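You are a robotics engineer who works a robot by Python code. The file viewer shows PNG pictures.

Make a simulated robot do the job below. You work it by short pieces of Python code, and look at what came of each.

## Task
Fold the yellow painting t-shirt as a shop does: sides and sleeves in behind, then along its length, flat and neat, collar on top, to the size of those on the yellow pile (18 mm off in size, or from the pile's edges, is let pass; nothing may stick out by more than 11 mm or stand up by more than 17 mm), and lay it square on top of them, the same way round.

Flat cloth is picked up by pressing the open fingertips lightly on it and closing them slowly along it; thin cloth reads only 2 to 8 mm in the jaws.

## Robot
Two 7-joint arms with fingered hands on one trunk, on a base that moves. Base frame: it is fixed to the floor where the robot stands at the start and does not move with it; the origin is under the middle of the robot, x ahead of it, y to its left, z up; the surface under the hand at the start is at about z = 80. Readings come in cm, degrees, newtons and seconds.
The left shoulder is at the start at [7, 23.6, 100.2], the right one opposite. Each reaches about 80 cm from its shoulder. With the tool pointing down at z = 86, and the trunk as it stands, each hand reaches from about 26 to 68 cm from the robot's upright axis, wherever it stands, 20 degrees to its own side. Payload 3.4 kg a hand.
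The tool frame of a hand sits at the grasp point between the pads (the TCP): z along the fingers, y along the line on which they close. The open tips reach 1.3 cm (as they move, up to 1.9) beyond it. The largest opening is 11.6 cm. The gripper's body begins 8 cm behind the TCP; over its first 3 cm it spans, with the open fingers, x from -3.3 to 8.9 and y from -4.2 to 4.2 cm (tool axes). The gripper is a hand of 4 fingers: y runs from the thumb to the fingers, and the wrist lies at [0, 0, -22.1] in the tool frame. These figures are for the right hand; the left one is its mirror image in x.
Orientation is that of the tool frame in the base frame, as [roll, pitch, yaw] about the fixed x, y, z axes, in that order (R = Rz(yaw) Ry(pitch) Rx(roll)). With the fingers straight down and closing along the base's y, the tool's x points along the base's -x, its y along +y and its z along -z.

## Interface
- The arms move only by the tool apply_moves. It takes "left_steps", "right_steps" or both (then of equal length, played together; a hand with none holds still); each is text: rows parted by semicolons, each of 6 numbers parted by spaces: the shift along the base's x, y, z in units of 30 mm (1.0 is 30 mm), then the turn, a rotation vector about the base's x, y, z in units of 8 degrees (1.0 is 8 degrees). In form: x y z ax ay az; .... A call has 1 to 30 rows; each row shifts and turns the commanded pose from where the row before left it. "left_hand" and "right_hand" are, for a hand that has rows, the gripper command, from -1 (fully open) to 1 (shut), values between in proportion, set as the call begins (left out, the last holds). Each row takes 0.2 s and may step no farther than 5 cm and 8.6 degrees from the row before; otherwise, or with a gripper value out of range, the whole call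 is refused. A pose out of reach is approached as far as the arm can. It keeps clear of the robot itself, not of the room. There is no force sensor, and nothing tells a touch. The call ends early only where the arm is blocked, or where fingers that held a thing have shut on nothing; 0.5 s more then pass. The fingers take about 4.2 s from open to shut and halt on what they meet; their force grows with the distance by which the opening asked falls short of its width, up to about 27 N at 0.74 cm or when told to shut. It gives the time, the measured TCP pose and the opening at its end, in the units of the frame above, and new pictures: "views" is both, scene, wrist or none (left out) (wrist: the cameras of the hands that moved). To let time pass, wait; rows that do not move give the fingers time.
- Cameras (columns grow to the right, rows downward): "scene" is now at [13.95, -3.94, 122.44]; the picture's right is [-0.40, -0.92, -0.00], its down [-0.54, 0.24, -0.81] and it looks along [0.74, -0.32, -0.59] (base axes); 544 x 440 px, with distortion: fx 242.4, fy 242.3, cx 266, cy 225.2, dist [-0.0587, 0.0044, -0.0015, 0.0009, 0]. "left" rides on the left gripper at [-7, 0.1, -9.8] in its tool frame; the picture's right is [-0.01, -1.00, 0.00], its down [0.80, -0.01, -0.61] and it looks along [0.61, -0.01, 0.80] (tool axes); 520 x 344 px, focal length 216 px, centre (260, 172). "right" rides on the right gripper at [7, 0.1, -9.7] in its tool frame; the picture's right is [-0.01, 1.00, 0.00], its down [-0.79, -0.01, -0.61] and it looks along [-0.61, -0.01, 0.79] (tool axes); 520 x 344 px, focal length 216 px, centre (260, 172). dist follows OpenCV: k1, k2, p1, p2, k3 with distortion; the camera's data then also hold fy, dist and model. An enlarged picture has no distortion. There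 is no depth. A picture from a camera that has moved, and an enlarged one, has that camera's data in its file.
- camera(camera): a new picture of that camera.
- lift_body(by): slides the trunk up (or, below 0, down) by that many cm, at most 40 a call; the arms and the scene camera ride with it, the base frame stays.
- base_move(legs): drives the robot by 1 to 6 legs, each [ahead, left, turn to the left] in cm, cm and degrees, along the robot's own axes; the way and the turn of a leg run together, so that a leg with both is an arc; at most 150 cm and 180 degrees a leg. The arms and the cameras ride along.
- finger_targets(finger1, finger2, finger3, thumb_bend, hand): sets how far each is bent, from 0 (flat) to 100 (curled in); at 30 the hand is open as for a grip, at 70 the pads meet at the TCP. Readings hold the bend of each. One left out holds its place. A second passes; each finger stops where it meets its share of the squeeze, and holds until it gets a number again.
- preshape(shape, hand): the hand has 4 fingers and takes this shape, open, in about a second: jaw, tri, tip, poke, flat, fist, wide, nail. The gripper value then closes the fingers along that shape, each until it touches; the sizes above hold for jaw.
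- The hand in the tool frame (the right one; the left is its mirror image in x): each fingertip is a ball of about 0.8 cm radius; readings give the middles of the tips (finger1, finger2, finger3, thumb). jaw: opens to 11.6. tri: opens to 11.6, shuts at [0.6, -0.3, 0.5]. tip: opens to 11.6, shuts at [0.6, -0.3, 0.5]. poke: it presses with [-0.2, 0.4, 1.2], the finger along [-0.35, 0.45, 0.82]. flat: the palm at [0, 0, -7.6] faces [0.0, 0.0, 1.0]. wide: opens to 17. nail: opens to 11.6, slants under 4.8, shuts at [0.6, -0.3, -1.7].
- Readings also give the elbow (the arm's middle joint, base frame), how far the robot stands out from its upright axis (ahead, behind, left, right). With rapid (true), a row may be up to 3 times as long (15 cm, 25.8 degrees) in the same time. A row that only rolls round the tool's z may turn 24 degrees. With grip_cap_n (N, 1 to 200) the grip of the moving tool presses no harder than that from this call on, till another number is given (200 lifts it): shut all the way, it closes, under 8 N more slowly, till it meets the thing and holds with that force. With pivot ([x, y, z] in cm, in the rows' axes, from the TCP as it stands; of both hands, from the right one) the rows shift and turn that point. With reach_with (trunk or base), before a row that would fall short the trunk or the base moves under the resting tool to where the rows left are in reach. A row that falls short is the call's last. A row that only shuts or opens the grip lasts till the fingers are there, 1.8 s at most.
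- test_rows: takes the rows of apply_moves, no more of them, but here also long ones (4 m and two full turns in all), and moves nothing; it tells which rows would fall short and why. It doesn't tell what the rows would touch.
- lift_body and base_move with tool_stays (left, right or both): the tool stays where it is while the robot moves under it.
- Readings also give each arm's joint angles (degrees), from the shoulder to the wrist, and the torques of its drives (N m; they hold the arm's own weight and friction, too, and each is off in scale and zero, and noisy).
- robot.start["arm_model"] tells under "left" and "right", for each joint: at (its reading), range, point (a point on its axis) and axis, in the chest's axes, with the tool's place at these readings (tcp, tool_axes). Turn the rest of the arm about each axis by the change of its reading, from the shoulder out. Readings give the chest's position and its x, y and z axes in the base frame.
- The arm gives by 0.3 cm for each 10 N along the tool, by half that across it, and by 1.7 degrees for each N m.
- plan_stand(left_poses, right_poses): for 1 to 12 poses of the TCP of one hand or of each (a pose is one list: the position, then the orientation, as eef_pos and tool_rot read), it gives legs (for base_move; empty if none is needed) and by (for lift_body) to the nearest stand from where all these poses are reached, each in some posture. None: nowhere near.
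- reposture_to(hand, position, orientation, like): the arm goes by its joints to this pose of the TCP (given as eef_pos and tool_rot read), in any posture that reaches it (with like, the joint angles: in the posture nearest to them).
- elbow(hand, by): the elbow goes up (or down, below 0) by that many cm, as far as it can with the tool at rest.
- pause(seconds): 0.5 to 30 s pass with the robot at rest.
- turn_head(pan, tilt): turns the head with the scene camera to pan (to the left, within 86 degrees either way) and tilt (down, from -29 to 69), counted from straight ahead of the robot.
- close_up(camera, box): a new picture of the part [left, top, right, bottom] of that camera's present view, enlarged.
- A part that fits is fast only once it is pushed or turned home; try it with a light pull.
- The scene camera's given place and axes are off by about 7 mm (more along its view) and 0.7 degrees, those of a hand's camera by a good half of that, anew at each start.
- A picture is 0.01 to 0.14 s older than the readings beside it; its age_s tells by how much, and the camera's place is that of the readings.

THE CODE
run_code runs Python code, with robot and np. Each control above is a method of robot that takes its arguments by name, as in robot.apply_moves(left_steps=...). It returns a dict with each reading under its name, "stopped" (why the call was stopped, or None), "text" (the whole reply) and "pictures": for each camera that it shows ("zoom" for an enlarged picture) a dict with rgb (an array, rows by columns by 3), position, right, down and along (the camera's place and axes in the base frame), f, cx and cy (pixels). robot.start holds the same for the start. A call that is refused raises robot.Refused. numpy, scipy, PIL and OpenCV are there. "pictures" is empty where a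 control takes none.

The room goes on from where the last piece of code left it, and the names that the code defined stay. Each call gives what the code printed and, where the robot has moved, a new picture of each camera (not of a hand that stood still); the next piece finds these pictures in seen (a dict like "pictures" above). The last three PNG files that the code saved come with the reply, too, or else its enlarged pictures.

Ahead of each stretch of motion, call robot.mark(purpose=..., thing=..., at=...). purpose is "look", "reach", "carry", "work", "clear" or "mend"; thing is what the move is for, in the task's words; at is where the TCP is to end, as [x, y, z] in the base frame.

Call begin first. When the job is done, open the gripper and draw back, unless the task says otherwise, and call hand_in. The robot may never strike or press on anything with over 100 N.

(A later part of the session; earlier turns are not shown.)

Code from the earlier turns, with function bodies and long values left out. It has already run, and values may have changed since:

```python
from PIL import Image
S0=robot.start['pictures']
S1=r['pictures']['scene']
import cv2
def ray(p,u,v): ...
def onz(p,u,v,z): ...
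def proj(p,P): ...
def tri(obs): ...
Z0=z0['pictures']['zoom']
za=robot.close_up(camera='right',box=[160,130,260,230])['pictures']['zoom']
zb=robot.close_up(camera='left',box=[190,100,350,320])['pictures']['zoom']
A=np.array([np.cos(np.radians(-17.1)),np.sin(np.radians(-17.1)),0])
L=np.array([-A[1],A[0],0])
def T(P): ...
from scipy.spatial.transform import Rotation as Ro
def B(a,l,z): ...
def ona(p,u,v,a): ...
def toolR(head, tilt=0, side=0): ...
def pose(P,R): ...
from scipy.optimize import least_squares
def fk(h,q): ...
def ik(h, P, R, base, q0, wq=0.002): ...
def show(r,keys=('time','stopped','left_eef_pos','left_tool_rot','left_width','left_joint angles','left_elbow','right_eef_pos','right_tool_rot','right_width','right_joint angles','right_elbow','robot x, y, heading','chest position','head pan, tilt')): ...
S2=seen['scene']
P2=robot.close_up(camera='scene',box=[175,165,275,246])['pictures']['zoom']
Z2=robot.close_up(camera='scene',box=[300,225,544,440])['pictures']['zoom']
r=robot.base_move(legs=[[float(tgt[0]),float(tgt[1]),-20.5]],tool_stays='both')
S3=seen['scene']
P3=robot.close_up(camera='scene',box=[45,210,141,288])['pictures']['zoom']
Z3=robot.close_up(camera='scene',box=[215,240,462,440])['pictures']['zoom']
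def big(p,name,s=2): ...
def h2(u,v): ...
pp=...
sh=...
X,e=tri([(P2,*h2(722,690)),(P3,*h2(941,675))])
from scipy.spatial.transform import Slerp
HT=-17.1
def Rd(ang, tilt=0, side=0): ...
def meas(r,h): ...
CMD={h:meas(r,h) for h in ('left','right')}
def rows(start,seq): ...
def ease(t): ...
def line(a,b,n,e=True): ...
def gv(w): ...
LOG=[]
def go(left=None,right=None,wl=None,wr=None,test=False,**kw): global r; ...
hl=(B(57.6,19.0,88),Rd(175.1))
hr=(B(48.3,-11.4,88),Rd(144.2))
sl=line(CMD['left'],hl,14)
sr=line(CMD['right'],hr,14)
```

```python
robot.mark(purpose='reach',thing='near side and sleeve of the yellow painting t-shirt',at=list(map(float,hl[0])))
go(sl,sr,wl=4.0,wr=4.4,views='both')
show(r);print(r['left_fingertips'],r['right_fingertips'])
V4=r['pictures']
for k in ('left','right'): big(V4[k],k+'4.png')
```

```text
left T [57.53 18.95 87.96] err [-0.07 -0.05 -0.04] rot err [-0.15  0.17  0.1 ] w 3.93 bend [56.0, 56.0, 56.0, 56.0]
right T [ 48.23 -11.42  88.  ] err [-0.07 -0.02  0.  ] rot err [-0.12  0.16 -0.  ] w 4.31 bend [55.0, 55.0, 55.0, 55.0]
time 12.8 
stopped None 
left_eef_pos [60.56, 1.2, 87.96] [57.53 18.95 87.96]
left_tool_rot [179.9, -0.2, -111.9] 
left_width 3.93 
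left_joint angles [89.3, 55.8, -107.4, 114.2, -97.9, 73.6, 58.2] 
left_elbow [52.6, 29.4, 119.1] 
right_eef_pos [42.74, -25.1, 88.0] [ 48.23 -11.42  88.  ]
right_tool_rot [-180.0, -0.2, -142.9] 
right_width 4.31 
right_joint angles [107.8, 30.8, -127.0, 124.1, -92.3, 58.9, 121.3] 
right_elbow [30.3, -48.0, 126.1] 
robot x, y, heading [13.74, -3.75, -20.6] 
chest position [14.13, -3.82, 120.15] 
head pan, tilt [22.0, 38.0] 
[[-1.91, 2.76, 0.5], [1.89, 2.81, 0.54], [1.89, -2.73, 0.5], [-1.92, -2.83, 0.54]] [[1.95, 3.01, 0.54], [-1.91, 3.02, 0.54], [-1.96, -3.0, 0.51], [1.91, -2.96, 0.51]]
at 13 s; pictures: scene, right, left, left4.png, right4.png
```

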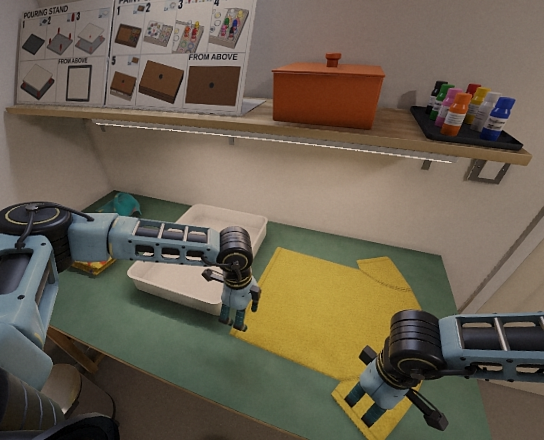

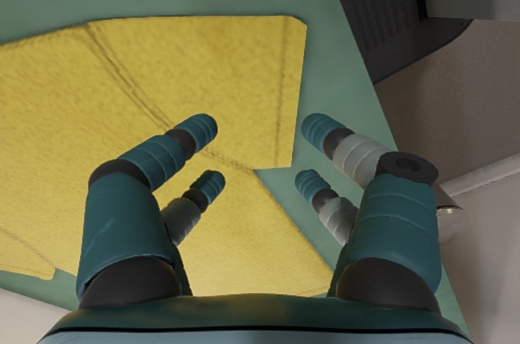

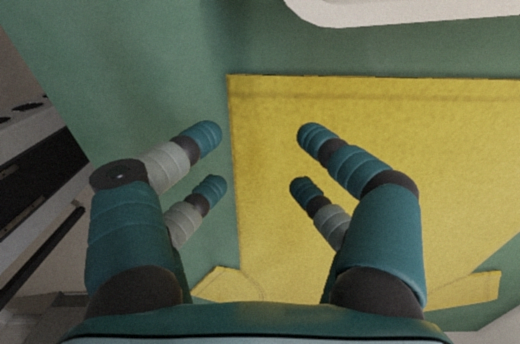

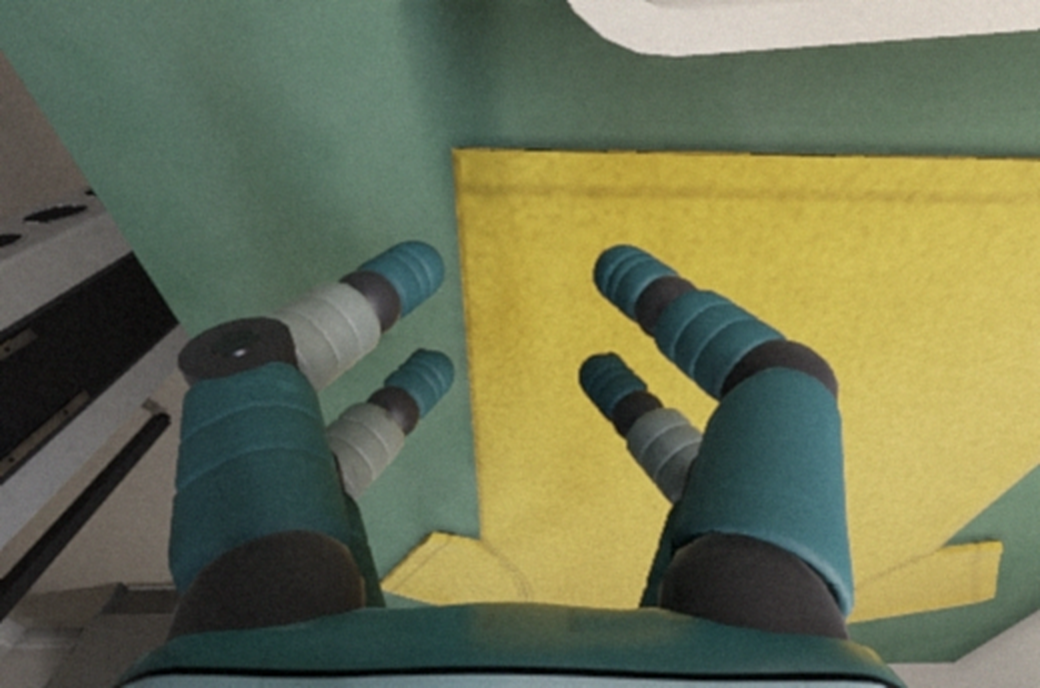

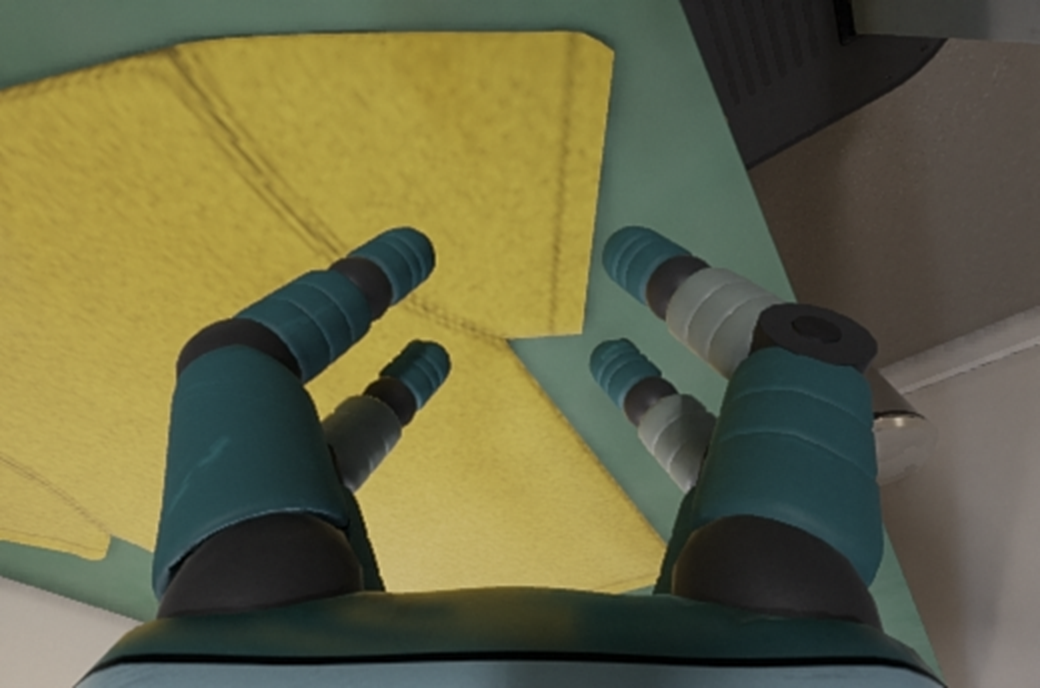

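```python
L4,R4=V4['left'],V4['right']
for p in (Z0,Z2,Z3,P2,P3,S0['scene'],S1,S2,S3,V4['scene']): p['cam']='scene'
for p in (S0['left'],L4,zb): p['cam']='left'
for p in (S0['right'],R4,za): p['cam']='right'
OB={k:list(v) for k,v in sh.items()}
OB['nh']+=[(L4,*h2(453,149))]
OB['na']+=[(R4,*h2(508,339)),(L4,*h2(480,540))]
OB['nsl2']+=[(R4,*h2(582,333)),(L4,*h2(434,532))]
OB['nsl']=[(Z0,418,350),(Z2,309,398),(S0['right'],298,73),(R4,*h2(613,50))]
OB['fs2']+=[(R4,*h2(104,560)),(L4,*h2(1002,542))]
OB['fa']+=[(R4,*h2(110,536)),(L4,*h2(946,545))]
OB['nsp']=[(Z0,461,251),(Z2,417,352),(S0['right'],221,129),(R4,*h2(171,45)),(Z3,*h2(857,652))]
OB['fsp']=[(Z0,403,119),(Z2,437,167),(Z3,*h2(821,210)),(S0['right'],190,236)]
FLAT=set(OB)
for n,(a,b) in pp.items(): OB[n]=[(P2,*h2(*a)),(P3,*h2(*b))]
def corr(p,E):
    e=E[p['cam']];M=np.array([p['right'],p['down'],p['along']]).T
    M=Ro.from_matrix(M).as_matrix()
    M2=M@Ro.from_rotvec(np.radians(e[:3])).as_matrix()
    q=dict(p);q['right'],q['down'],q['along']=M2.T;q['position']=np.array(p['position'])+M@e[3:]
    return q
KN=[] # known points: (pic,u,v,X,sigma_px)
def tipsB(r,h):
    P,R=meas(r,h);return P+R.apply(np.array(r[h+'_fingertips']))
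tl=tipsB(r,'left');tr=tipsB(r,'right')
print(proj(L4,tl)*2,proj(R4,tr)*2)
def BA():
    names=list(OB);X0=np.array([tri(OB[n])[0] for n in names])
    def un(x): return {'scene':x[0:6],'left':x[6:12],'right':x[12:18]},x[18],x[19:].reshape(-1,3)
    def f(x):
        E,z,X=un(x);res=[]
        res+=list(E['scene']/np.array([.45,.45,.45,.4,.4,.6]))+list(E['left']/np.array([.25]*3+[.25,.25,.35]))+list(E['right']/np.array([.25]*3+[.25,.25,.35]))
        cache={}
        for n,P in zip(names,X):
            for p,u,v in OB[n]:
                if id(p) not in cache: cache[id(p)]=corr(p,E)
                d=np.linalg.norm(P-p['position']);s=np.hypot(0.8,p['f']*0.1/d)
                res+=list((proj(cache[id(p)],P)[0]-[u,v])/s)
            if n in FLAT: res.append((P[2]-z)/0.08)
        for p,u,v,P,s in KN: res+=list((proj(corr(p,E),P)[0]-[u,v])/s)
        return np.array(res)
    s=least_squares(f,np.r_[np.zeros(18),80.5,X0.ravel()],loss='soft_l1')
    E,z,X=un(s.x);C=np.linalg.inv(s.jac.T@s.jac)
    print('z',z,'+-',np.sqrt(C[18,18]),'rms',np.sqrt(np.mean(s.fun**2)));print(E)
    return E,z,dict(zip(names,X))
E,zc,PT=BA()
for n in PT: print(n,T(PT[n]))
```

```text
[[415.66 260.08]
 [431.05 369.31]
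 [606.51 371.1 ]
 [628.88 260.5 ]] [[637.11 253.06]
 [618.39 367.  ]
 [426.24 370.22]
 [406.6  257.09]]
z 80.17213006298942 +- 0.25902819532224075 rms 0.6458492853504909
{'scene': array([-0.01,  0.08,  0.36,  0.19,  0.5 ,  0.17]), 'left': array([ 0.14,  0.02, -0.53,  0.13, -0.11, -0.21]), 'right': array([ 0.01,  0.1 , -0.17, -0.09,  0.14, -0.04])}
nh [55.25 22.27 80.18]
fh [91.48 19.42 80.18]
na [52.63 -6.75 80.13]
fa [89.56 -9.66 80.1 ]
nsl2 [49.33 -5.03 80.25]
fs [ 98.52 -19.16  80.16]
fs2 [93.19 -8.62 80.27]
nc [ 63.49 -28.45  80.15]
fc [ 74.83 -29.36  80.16]
nsl [ 42.28 -14.41  80.16]
nsp [ 54.37 -23.33  80.17]
fsp [ 85.07 -25.7   80.18]
tnr [60.11 71.82 82.95]
bnr [58.61 72.32 81.12]
tfr [78.08 72.17 82.59]
org [72.31 76.42 83.41]
wd [74.58 73.12 83.94]
gr [73.97 74.51 83.45]
red [67.05 79.98 83.24]
ws [60.45 80.86 83.8 ]
bl [59.12 74.96 81.4 ]
w2 [64.34 76.3  83.57]
at 13 s; pictures: none, as the robot has not moved
```

```python
O=(PT['nh']+PT['fh'])/2;O[2]=0
Vv=O-(PT['nc']+PT['fc']+PT['nsp']+PT['fsp'])/4;Vv[2]=0;Vv/=np.linalg.norm(Vv);U=np.array([Vv[1],-Vv[0],0])
ANG=np.degrees(np.arctan2(U@L,U@A));print('ANG',ANG)
def S(P): P=np.array(P);return np.array([(P-O)@U,(P-O)@Vv,P[2]])
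def SB(u,v,z): return O+u*U+v*Vv+np.array([0,0,z])
for n in FLAT: print(n,S(PT[n]))
def C(p,cam=None):
    if cam: p['cam']=cam
    return corr(p,E)
def ortho(p,name,F,ur,vr,z,ppc=16,step=2,marks=()):
    # picture up = +u (away), picture left = +v
    us=np.arange(ur[1],ur[0],-1/ppc);vs=np.arange(vr[1],vr[0],-1/ppc)
    o=F(0,0,z);eu=F(1,0,z)-o;ev=F(0,1,z)-o
    G=o+us[:,None,None]*eu+vs[None,:,None]*ev
    px=proj(p,G.reshape(-1,3)).reshape(len(us),len(vs),2).astype(np.float32)
    px[((G-p['position'])@p['along'])<1]=-10
    im=cv2.remap(p['rgb'],px[...,0],px[...,1],cv2.INTER_CUBIC);ov=im.copy()
    for u in range(int(np.ceil(ur[0]/step))*step,int(ur[1])+1,step):
        y=int(round((ur[1]-u)*ppc));cv2.line(ov,(0,y),(im.shape[1],y),(255,255,255),1)
    for v in range(int(np.ceil(vr[0]/step))*step,int(vr[1])+1,step):
        x=int(round((vr[1]-v)*ppc));cv2.line(ov,(x,0),(x,im.shape[0]),(255,255,255),1)
    im=cv2.addWeighted(im,.82,ov,.18,0)
    for u in range(int(np.ceil(ur[0]/step))*step,int(ur[1])+1,step): cv2.putText(im,str(u),(2,int((ur[1]-u)*ppc)+4),0,.38,(255,255,255),1)
    for v in range(int(np.ceil(vr[0]/step))*step,int(vr[1])+1,step): cv2.putText(im,str(v),(int((vr[1]-v)*ppc)-10,12),0,.35,(255,255,255),1)
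    for u,v in marks: cv2.circle(im,(int((vr[1]-v)*ppc),int((ur[1]-u)*ppc)),3,(255,0,0),-1)
    if name: Image.fromarray(im).save(name)
    return im
ortho(C(P3),'o1.png',B,(54,84),(66,100),83.2,ppc=26)
ortho(C(Z3),'o2.png',SB,(-32,32),(-54,6),80.2,ppc=16);
```

```text
ANG -4.716333756046987
nsl2 [-21.82 -27.76  80.25]
fh [18.17  0.07 80.18]
fc [  5.59 -49.91  80.16]
fs2 [ 22.19 -27.74  80.27]
nsp [-15.3  -45.59  80.17]
fs [ 28.37 -37.8   80.16]
nc [ -5.79 -49.94  80.15]
nsl [-28.08 -37.69  80.16]
fsp [ 15.5  -45.42  80.18]
na [-18.39 -29.21  80.13]
nh [-18.17  -0.07  80.18]
fa [ 18.65 -29.07  80.1 ]
at 13 s; pictures: o1.png, o2.png
```

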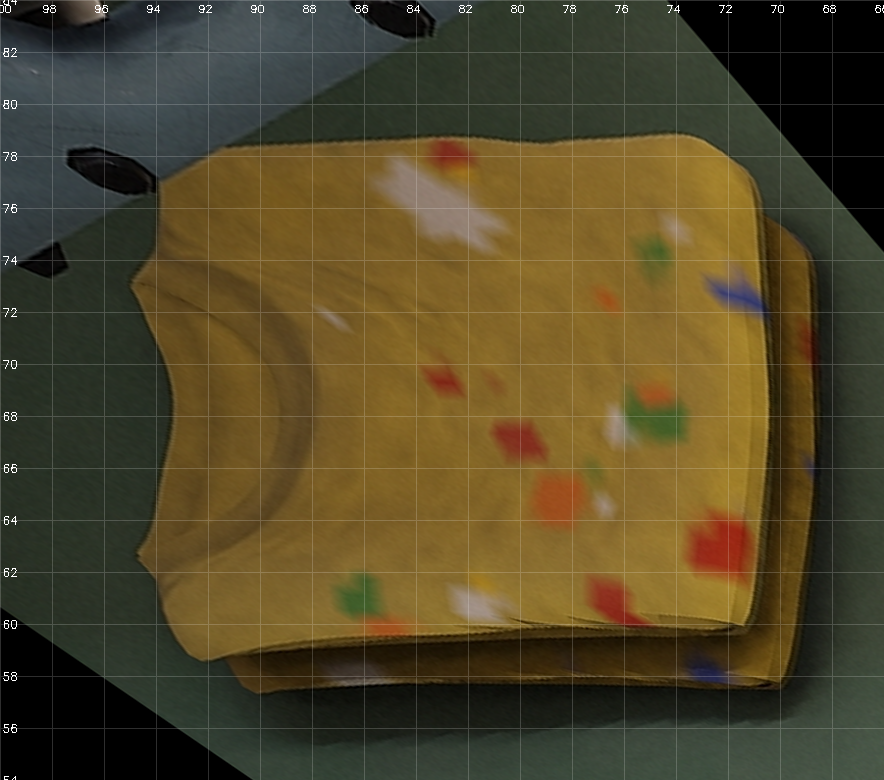

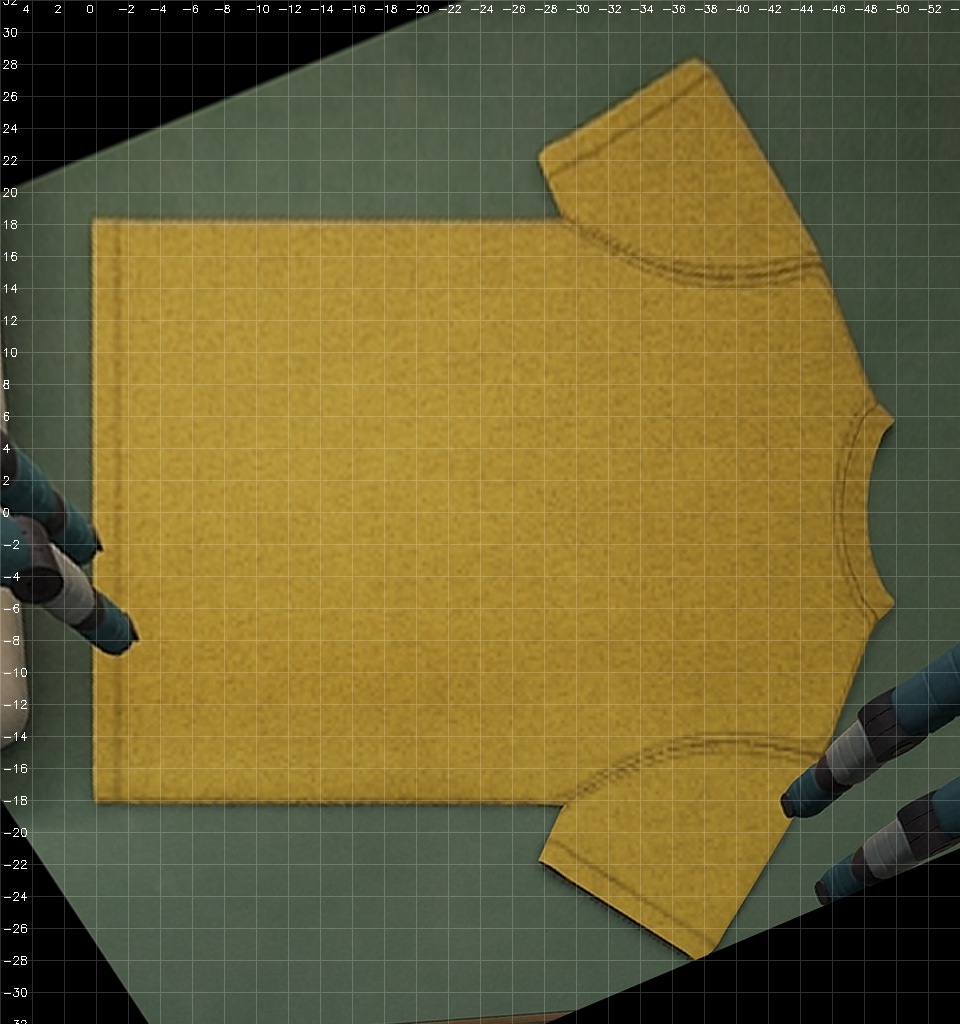

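```python
def Rs(ang,tilt=0,side=0):
    # shirt frame: ang of tool +y from U ; tilt: fingers lean to +U ; side: lean to +V
    R=Ro.from_euler('xyz',[180,0,180+HT+ANG+ang-90],degrees=True)
    return Ro.from_rotvec(U*np.radians(side))*Ro.from_rotvec(-Vv*np.radians(tilt))*R
gl=(SB(-14.85,-3.2,81.9),Rs(180));gr=(SB(-21.9,-34.6,81.9),Rs(180-32.2))
robot.mark(purpose='reach',thing='near side and sleeve of the yellow painting t-shirt',at=list(map(float,SB(-14.85,-3.2,81.3))))
go(line(CMD['left'],gl,7),line(CMD['right'],gr,7),views='wrist')
V5=r['pictures'];L5,R5=V5['left'],V5['right'];L5['cam']='left';R5['cam']='right'
print(r['left_joint torques'],r['right_joint torques'])
for k in ('left','right'): big(V5[k],k+'5.png')
```

```text
left T [58.22 18.82 81.92] err [-0.08 -0.06  0.02] rot err [-0.11  0.26 -0.08] w 3.93 bend [56.0, 56.0, 56.0, 56.0]
right T [ 48.62 -11.86  81.92] err [-0.08 -0.02  0.02] rot err [-0.12  0.16  0.32] w 4.31 bend [55.0, 55.0, 55.0, 55.0]
[8.89, 0.35, 5.28, 1.86, -0.08, 0.06, -0.05] [11.35, -0.24, 4.86, 0.74, -0.09, 0.0, 0.0]
at 15 s; pictures: scene, right, left, left5.png, right5.png
```

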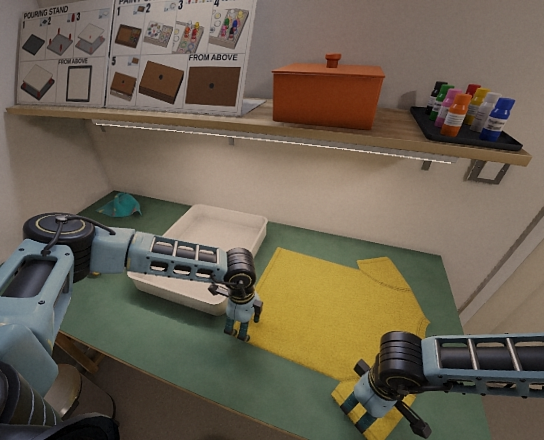

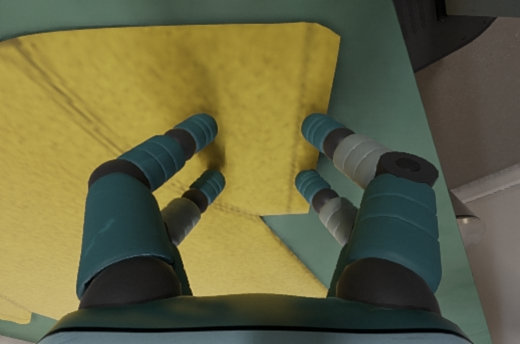

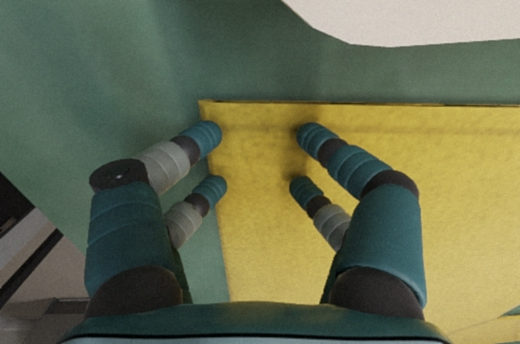

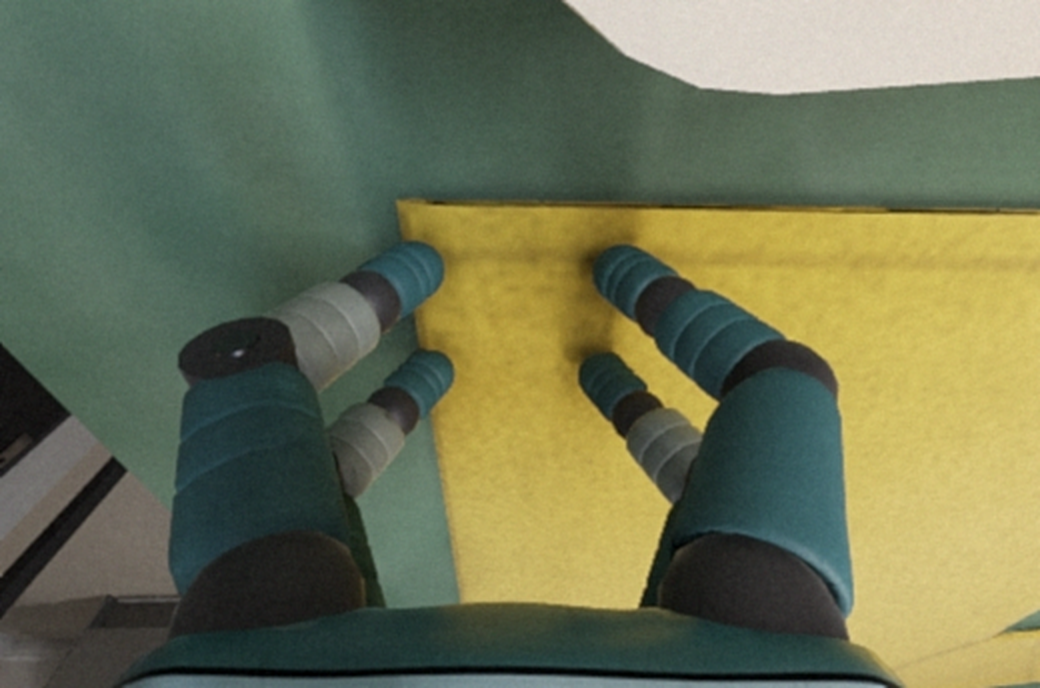

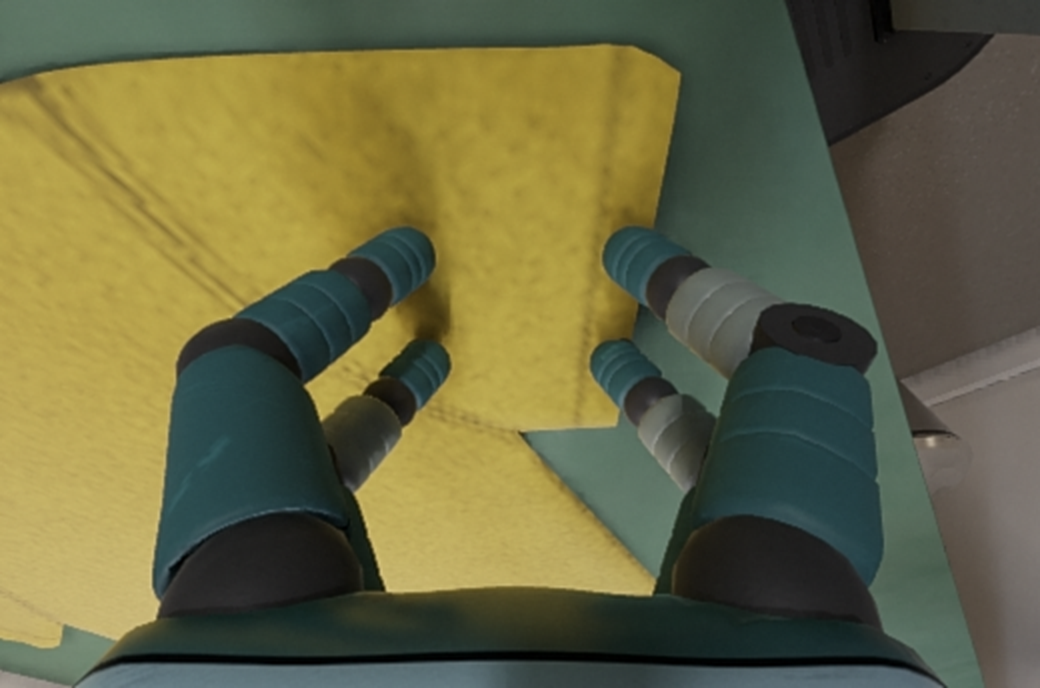

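```python
OB['nh']+=[(L5,*h2(396,200))]
OB['nsl']+=[(R5,*h2(681,72))]
OB['nsl2']+=[(R5,*h2(618,426))]
OB['na']+=[(R5,*h2(519,431))]
OB['nsp']+=[(R5,*h2(30,76))]
E,zc,PT=BA()
for n in FLAT: print(n,S(PT[n]))
print(S(tri([(C(L4),*h2(453,149)),(C(L5),*h2(396,200))])[0]),S(tri([(C(R4),*h2(613,50)),(C(R5),*h2(681,72))])[0]),S(tri([(C(R4),*h2(171,45)),(C(R5),*h2(30,76))])[0]))
```

```text
z 80.16373373390469 +- 0.24923571746475123 rms 0.6453207684422887
{'scene': array([-0.01,  0.08,  0.36,  0.19,  0.51,  0.18]), 'left': array([ 0.15,  0.01, -0.54,  0.14, -0.09, -0.2 ]), 'right': array([-0.01,  0.16, -0.16, -0.13,  0.12, -0.06])}
nsl2 [-21.85 -27.74  80.27]
fh [18.16  0.07 80.17]
fc [  5.59 -49.9   80.15]
fs2 [ 22.17 -27.73  80.26]
nsp [-15.3  -45.59  80.15]
fs [ 28.36 -37.78  80.16]
nc [ -5.79 -49.93  80.14]
nsl [-28.08 -37.68  80.16]
fsp [ 15.49 -45.41  80.18]
na [-18.38 -29.22  80.11]
nh [-18.19  -0.06  80.18]
fa [ 18.64 -29.06  80.09]
[-18.18  -0.01  80.31] [-27.98 -37.75  80.62] [-15.32 -45.61  80.13]
at 15 s; pictures: none, as the robot has not moved
```

```python
def dz(h,d,du=0,dv=0): return (CMD[h][0]+np.array([0,0,d])+du*U+dv*Vv,CMD[h][1])
def info():
    for h in ('left','right'): print('  ',h,r[h+'_joint torques'],r[h+'_fingertips'])
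go(line(CMD['left'],dz('left',-.6,.15),2),line(CMD['right'],dz('right',-.6,.08),2));info()
```

```text
left T [58.32 18.82 81.51] err [-0.12 -0.04  0.21] rot err [-0.22 -0.02 -0.08] w 3.93 bend [56.0, 56.0, 57.0, 57.0]
right T [ 48.64 -11.85  81.49] err [-0.14 -0.01  0.19] rot err [-0.06  0.08  0.22] w 4.35 bend [55.0, 55.0, 55.0, 55.0]
   left [7.78, 0.17, 4.06, 0.71, -0.16, 0.12, -0.04] [[-1.91, 2.76, 0.5], [1.89, 2.81, 0.54], [1.94, -2.7, 0.37], [-1.92, -2.83, 0.54]]
   right [9.58, -0.92, 4.3, -0.29, -0.11, -0.05, -0.05] [[1.95, 3.01, 0.54], [-1.91, 3.02, 0.54], [-1.96, -3.0, 0.51], [1.91, -2.96, 0.51]]
at 16 s; pictures: scene, right, left
```

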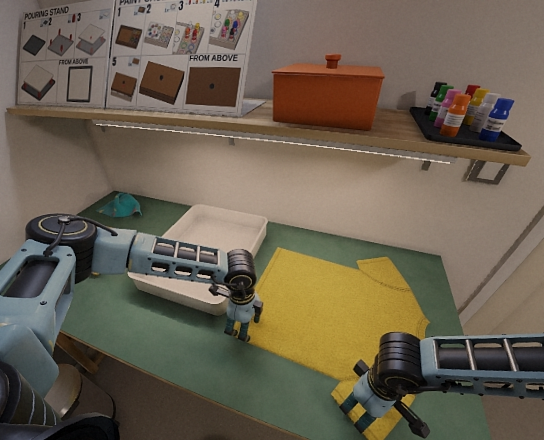

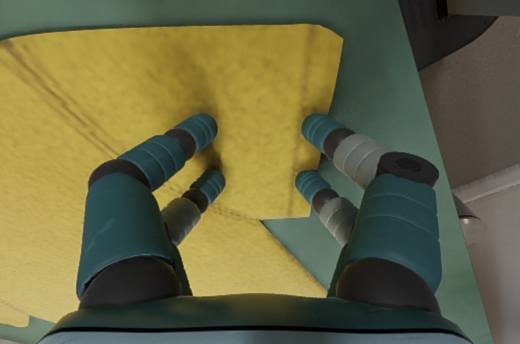

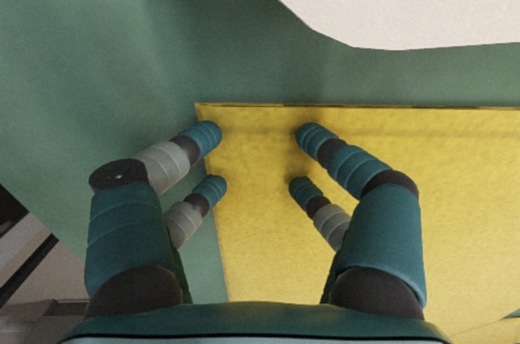

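```python
robot.mark(purpose='work',thing='fold near side and sleeve of the yellow painting t-shirt',at=list(map(float,CMD['left'][0]+1.7*U)))
a=dz('left',0.03,1.7);b=dz('right',0.03,1.9*.846,-1.9*.533)
go(line(CMD['left'],a,7,False)+[a]*2,line(CMD['right'],b,8,False)+[b],wl=0,wr=0,views='both');info()
V6=r['pictures']
for k in ('left','right'): big(V6[k],k+'6.png')
```

```text
left T [60.09 18.67 81.6 ] err [-0.06 -0.05  0.27] rot err [-0.28  0.11 -0.08] w 0.13 bend [71.0, 70.0, 68.0, 68.0]
right T [ 50.18 -12.96  81.61] err [-0.11  0.03  0.28] rot err [ 0.08  0.06 -0.18] w 0.0 bend [66.0, 67.0, 71.0, 70.0]
   left [7.29, 0.45, 3.54, 0.58, -0.31, -0.04, -0.1] [[-1.83, 0.67, 0.56], [1.91, 0.62, 0.54], [1.83, -0.98, 0.47], [-1.8, -1.11, 0.51]]
   right [9.08, -0.45, 3.05, 0.45, -0.1, 0.09, -0.01] [[1.9, 1.43, 0.63], [-1.85, 1.15, 0.55], [-1.86, -0.59, 0.54], [1.83, -0.5, 0.56]]
at 18 s; pictures: scene, right, left, left6.png, right6.png
```

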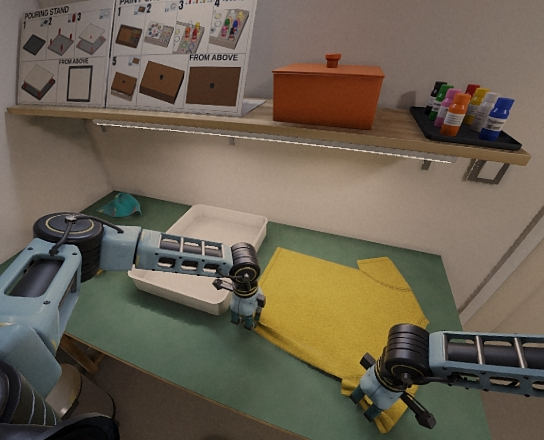

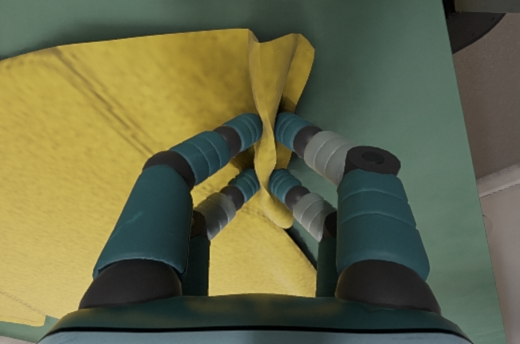

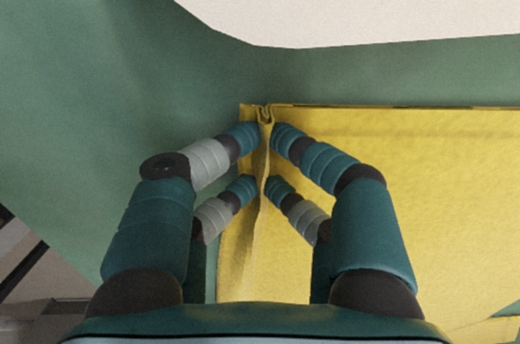

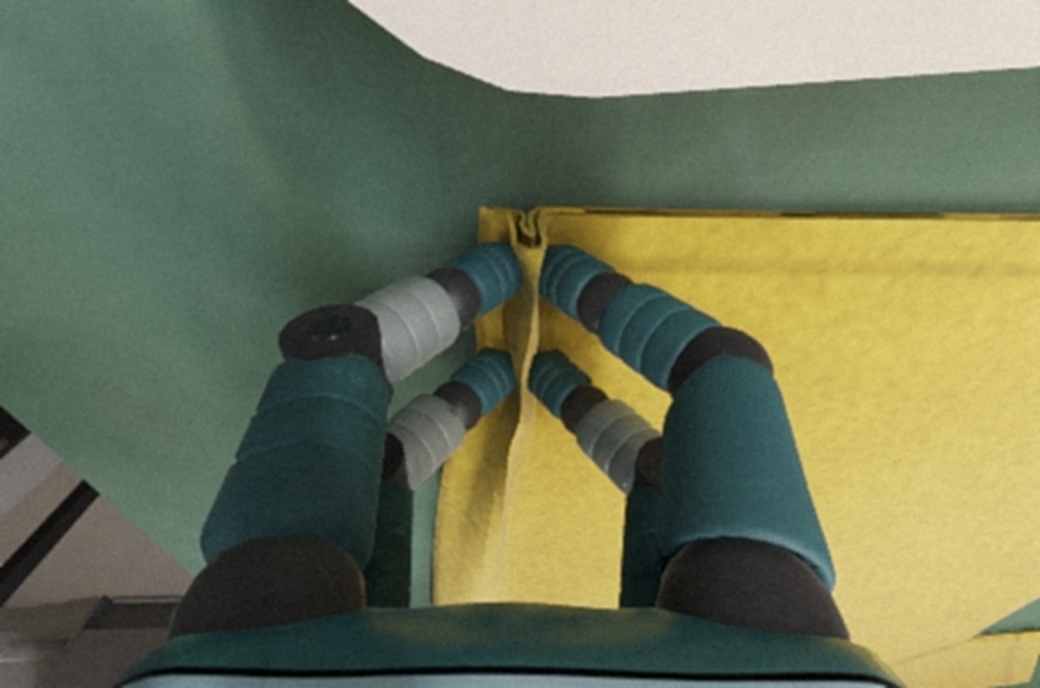

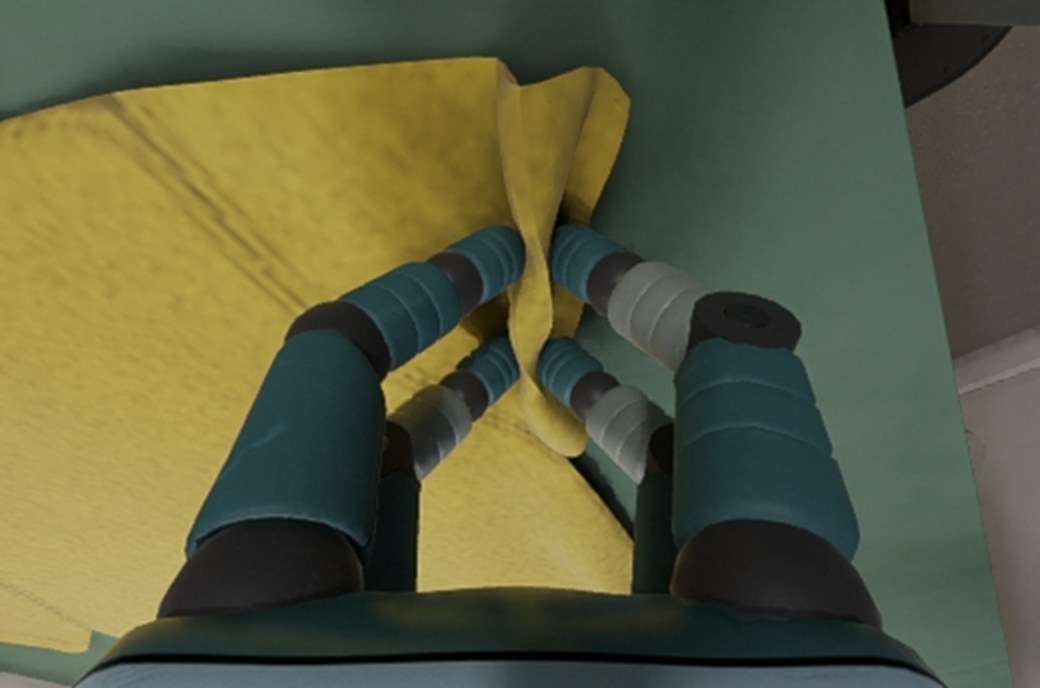

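```python
def Rax(ang,lean):
    # tool +y at 'ang' in the shirt frame, then leaned about the ridge: fingers lean towards tool +y's heading
    d=np.cos(np.radians(ang))*U+np.sin(np.radians(ang))*Vv
    return Ro.from_rotvec(np.cross(d,[0,0,1])*np.radians(lean))*Rs(ang)
print(T(Rax(180,30).apply([0,0,1])))
def arcL(t):
    th=np.pi*t
    return (SB(-9.85-3.3*np.cos(th),-3.2,81.33+1.3*t+3.0*np.sin(th)),Rax(180,25*t))
def arcR(t):
    th=np.pi*t
    return (SB(-10.0-10.3*np.cos(th),-35.6,81.33+1.4*t+8.2*np.sin(th)),Rax(147.8+64.4*t,20*t))
ts=[0.55*ease(i/12) for i in range(1,13)]
robot.mark(purpose='work',thing='fold near side and sleeve of the yellow painting t-shirt',at=list(map(float,arcR(.55)[0])))
go([arcL(t) for t in ts],[arcR(t) for t in ts],views='both')
V7=r['pictures']
for k in ('left','right'): big(V7[k],k+'7.png')
Z7=robot.close_up(camera='scene',box=[215,240,462,440])['pictures']['zoom'];big(Z7,'Z7.png')
```

```text
[-0.5   0.04 -0.87]
left T [63.75 18.37 85.04] err [-0.05 -0.06  0.03] rot err [0.11 0.01 0.02] w 0.15 bend [71.0, 70.0, 69.0, 68.0]
right T [ 62.01 -13.93  90.16] err [-0.07  0.01 -0.04] rot err [-0.06  0.13 -0.  ] w 0.0 bend [67.0, 68.0, 71.0, 70.0]
at 22 s; pictures: scene, right, left, left7.png, right7.png, Z7.png
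```

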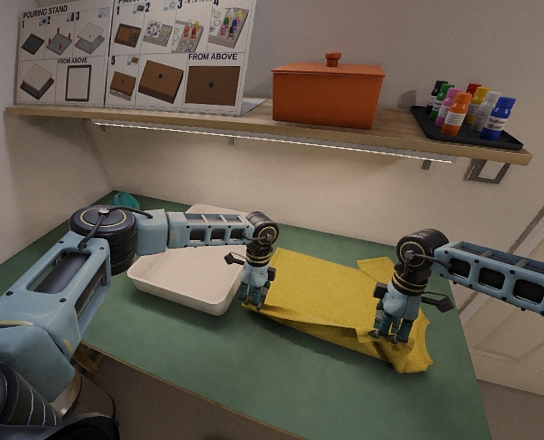

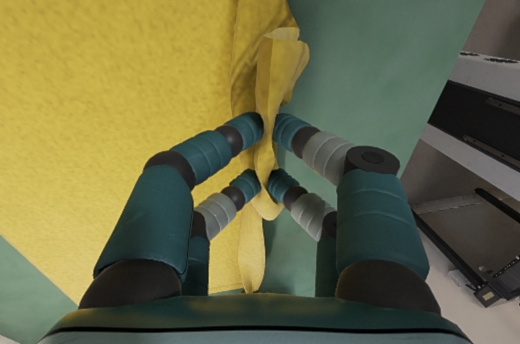

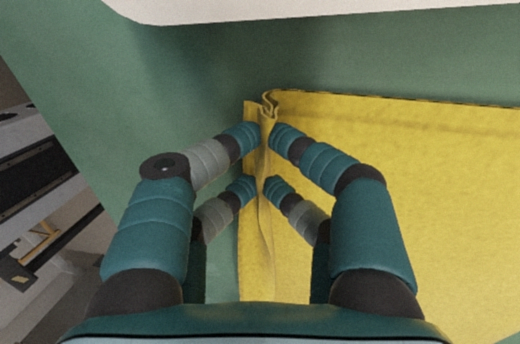

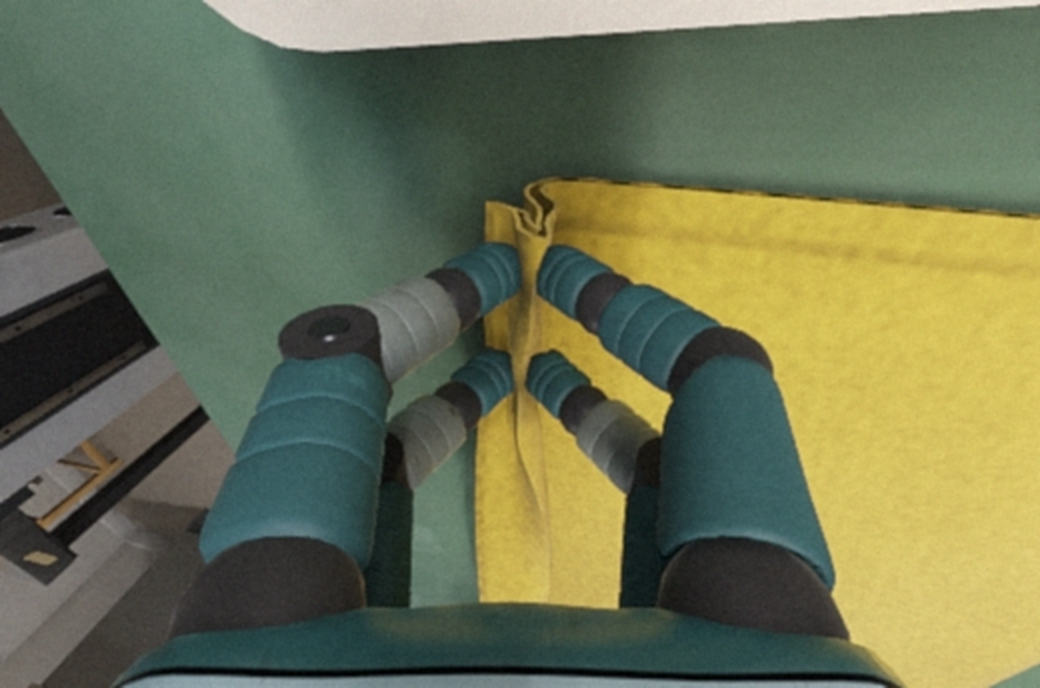

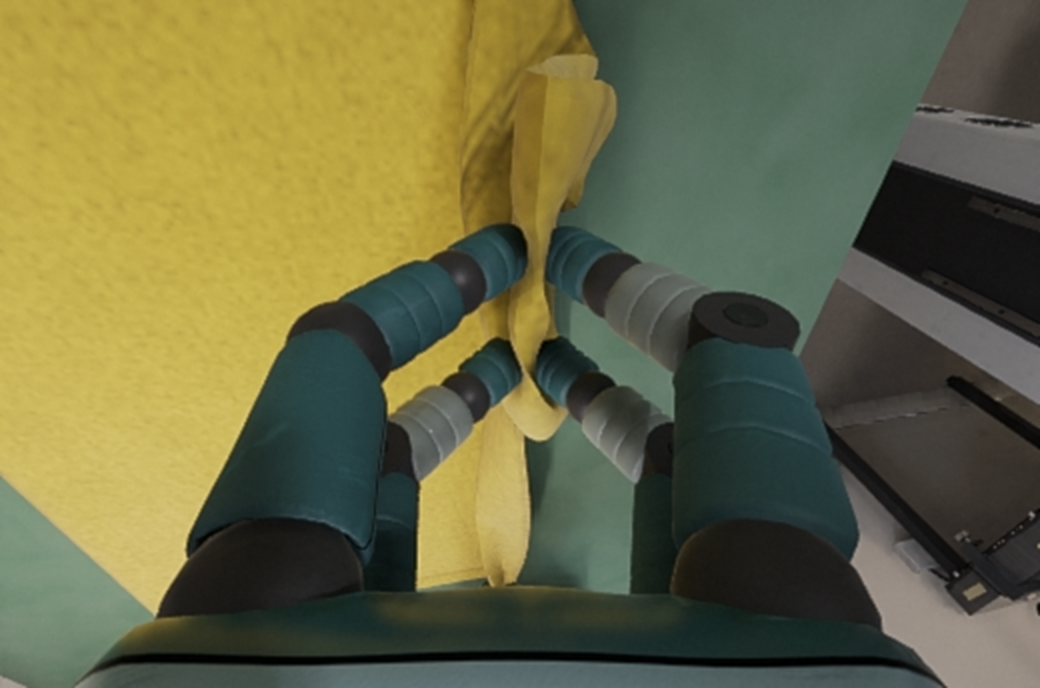

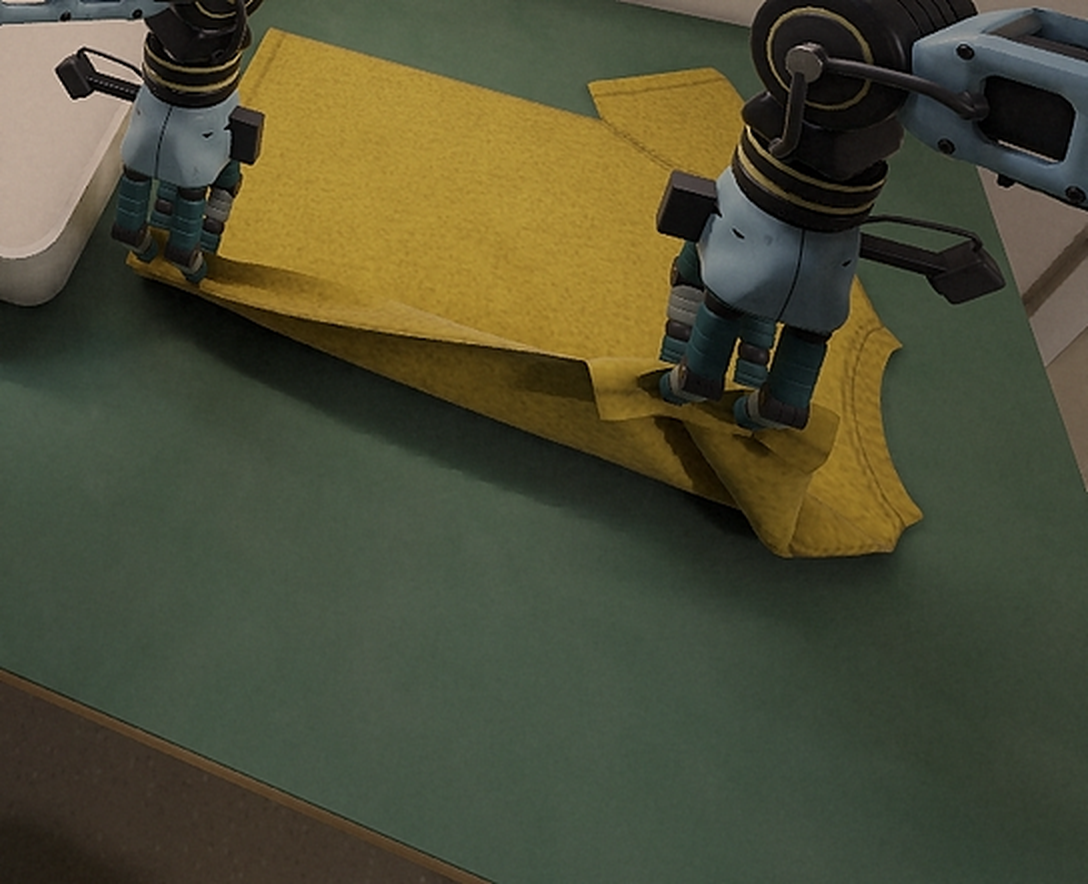

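```python
q=robot.close_up(camera='left',box=[210,60,370,166])['pictures']['zoom'];big(q,'a.png')
def onv(p,u,v,vv):
    o,d=ray(p,u,v); return S(o+d*(vv-(o-O)@Vv)/(d@Vv))
L7=C(V7['left'],'left')
for uv in [(485,201),(520,210),(526,190),(550,178),(600,181),(700,189),(800,198),(900,206),(1030,215)]: print(uv,onv(L7,*h2(*uv),0))
show(r)
for lean in (25,35,45):
    go(line(CMD['left'],(SB(-6.5,-3.2,82.8),Rax(180,lean)),8),line(CMD['right'],(SB(0.3,-35.6,82.9),Rax(212.2,lean-5)),8),test=True)
```

```text
(485, 201) [-10.68   0.    83.63]
(520, 210) [-9.61 -0.   84.02]
(526, 190) [-9.84 -0.   82.4 ]
(550, 178) [-9.4   0.   81.04]
(600, 181) [-7.87  0.   80.88]
(700, 189) [-4.93 -0.   80.79]
(800, 198) [-2.22  0.   80.8 ]
(900, 206) [ 0.33  0.   80.72]
(1030, 215) [ 3.47  0.   80.49]
time 21.1 
stopped None 
left_eef_pos [66.33, -1.19, 85.04] [63.75 18.37 85.04]
left_tool_rot [166.2, 0.1, -111.8] 
left_width 0.15 
left_joint angles [82.9, 37.4, -103.7, 79.1, -83.4, 81.7, 39.4] 
left_elbow [55.4, 21.2, 116.6] 
right_eef_pos [55.17, -31.55, 90.16] [ 62.01 -13.93  90.16]
right_tool_rot [168.9, -0.1, -108.6] 
right_width 0.0 
right_joint angles [95.4, 25.1, -112.4, 80.9, -72.9, 78.0, 49.2] 
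right_elbow [33.1, -46.0, 121.5] 
robot x, y, heading [13.74, -3.75, -20.6] 
chest position [14.21, -3.87, 120.15] 
head pan, tilt [22.0, 38.0] 
right hand would fall short: row 6, 7, 8 (row 6: the arm is stretched; short by 0.9 cm and 2.0 degrees; no clear posture reaches the last pose from here; it does with the base 10.0 cm ahead and 0.0 to the left; it does with the tool turned by [5.0, -30.0, 0.0] degrees about the base axes; with reach_with the robot looks for a place from which the rows are in reach)
left fingertips at the last pose, as now bent (base frame): [[69.0, -0.2, 82.6], [67.4, -3.7, 82.5], [68.9, -4.2, 81.9], [70.4, -0.9, 82.0]]
right fingertips at the last pose, as now bent (base frame): [[62.3, -36.9, 82.8], [61.8, -33.1, 82.7], [63.2, -32.9, 82.2], [63.8, -36.6, 82.3]]
left hand would fall short: row 7 (row 7: the arm is stretched; short by 0.5 cm and 3.0 degrees; the last pose is in reach with the trunk moved by -10.0 cm; with reach_with the robot looks for a place from which the rows are in reach)
right hand would fall short: row 5, 6, 7, 8 (row 5: the arm is stretched; short by 1.1 cm and 3.0 degrees; no clear posture reaches the last pose from here; it does with the base 10.0 cm ahead and 0.0 to the left and the trunk moved by -15.0; it does with the tool turned by [5.0, -30.0, 0.0] degrees about the base axes; with reach_with the robot looks for a place from which the rows are in reach)
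left fingertips at the last pose, as now bent (base frame): [[68.9, -0.2, 82.7], [67.4, -3.6, 82.7], [68.7, -4.2, 81.8], [70.3, -0.8, 81.8]]
right fingertips at the last pose, as now bent (base frame): [[62.3, -36.9, 83.0], [61.8, -33.1, 82.9], [63.1, -32.9, 82.2], [63.7, -36.6, 82.2]]
left hand would fall short: row 6, 7 (row 6: the arm is stretched; short by 0.7 cm and 5.0 degrees; no clear posture reaches the last pose from here; it does with the base 10.0 cm ahead and 0.0 to the left and the trunk moved by -15.0; it does with the tool turned by [-11.0, -28.0, 0.0] degrees about the base axes; with reach_with the robot looks for a place from which the rows are in reach)
right hand would fall short: row 4, 5, 6, 7, 8 (row 4: the arm is stretched; short by 0.4 cm and 1.0 degrees; no clear posture reaches the last pose from here; it does with the base 20.0 cm ahead and 0.0 to the left; with reach_with the robot looks for a place from which the rows are in reach)
left fingertips at the last pose, as now bent (base frame): [[68.9, -0.2, 82.9], [67.4, -3.6, 82.9], [68.6, -4.1, 81.7], [70.1, -0.7, 81.7]]
right fingertips at the last pose, as now bent (base frame): [[62.4, -36.9, 83.2], [61.8, -33.1, 83.1], [63.0, -32.9, 82.2], [63.6, -36.7, 82.2]]
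at 26 s; pictures: scene, a.png
```

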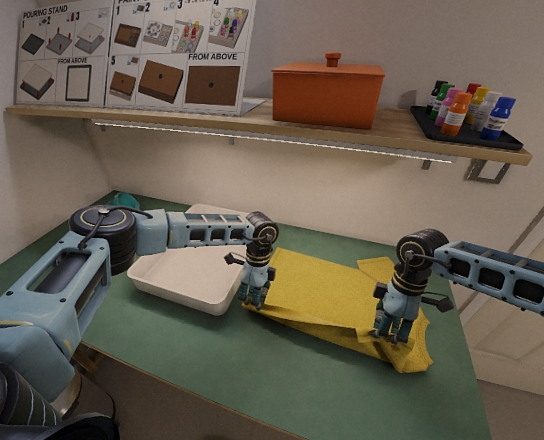

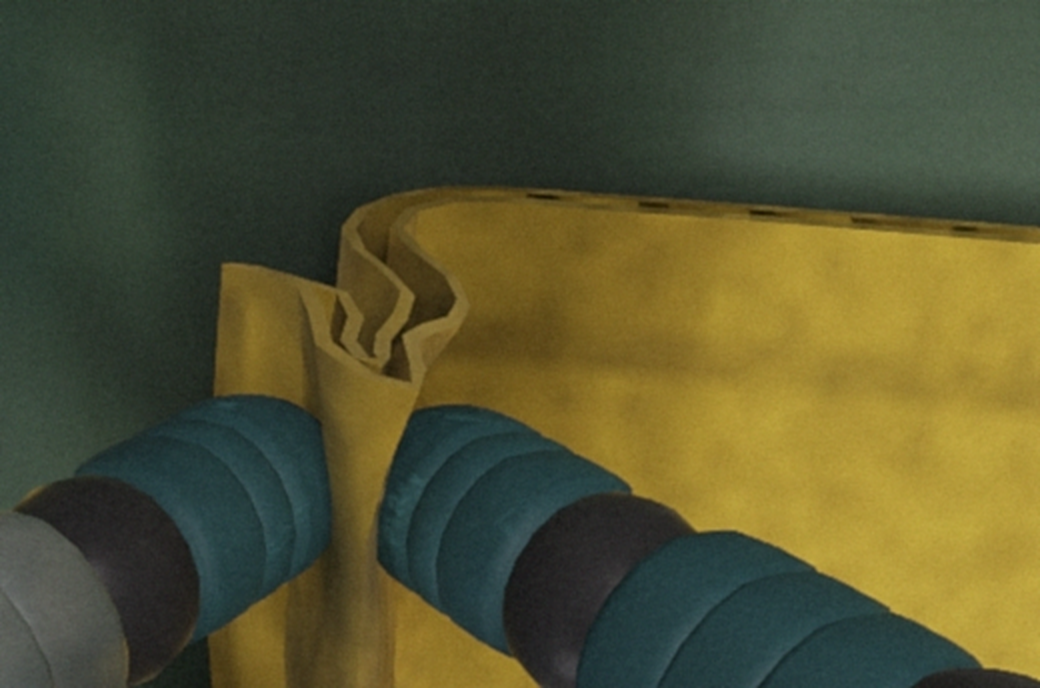

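```python
def crop(p,box,s):
    im=Image.fromarray(p['rgb']).crop(box);im=im.point(lambda x:min(255,int(255*(x/255)**.6)));return im.resize((im.width*s,im.height*s),Image.LANCZOS)
crop(S0['scene'],(0,320,400,430),3).save('a.png')
crop(S1,(140,220,340,380),5).save('b.png')
crop(S2,(130,220,330,380),5).save('c.png')
```

```text
at 26 s; pictures: a.png, b.png, c.png
```

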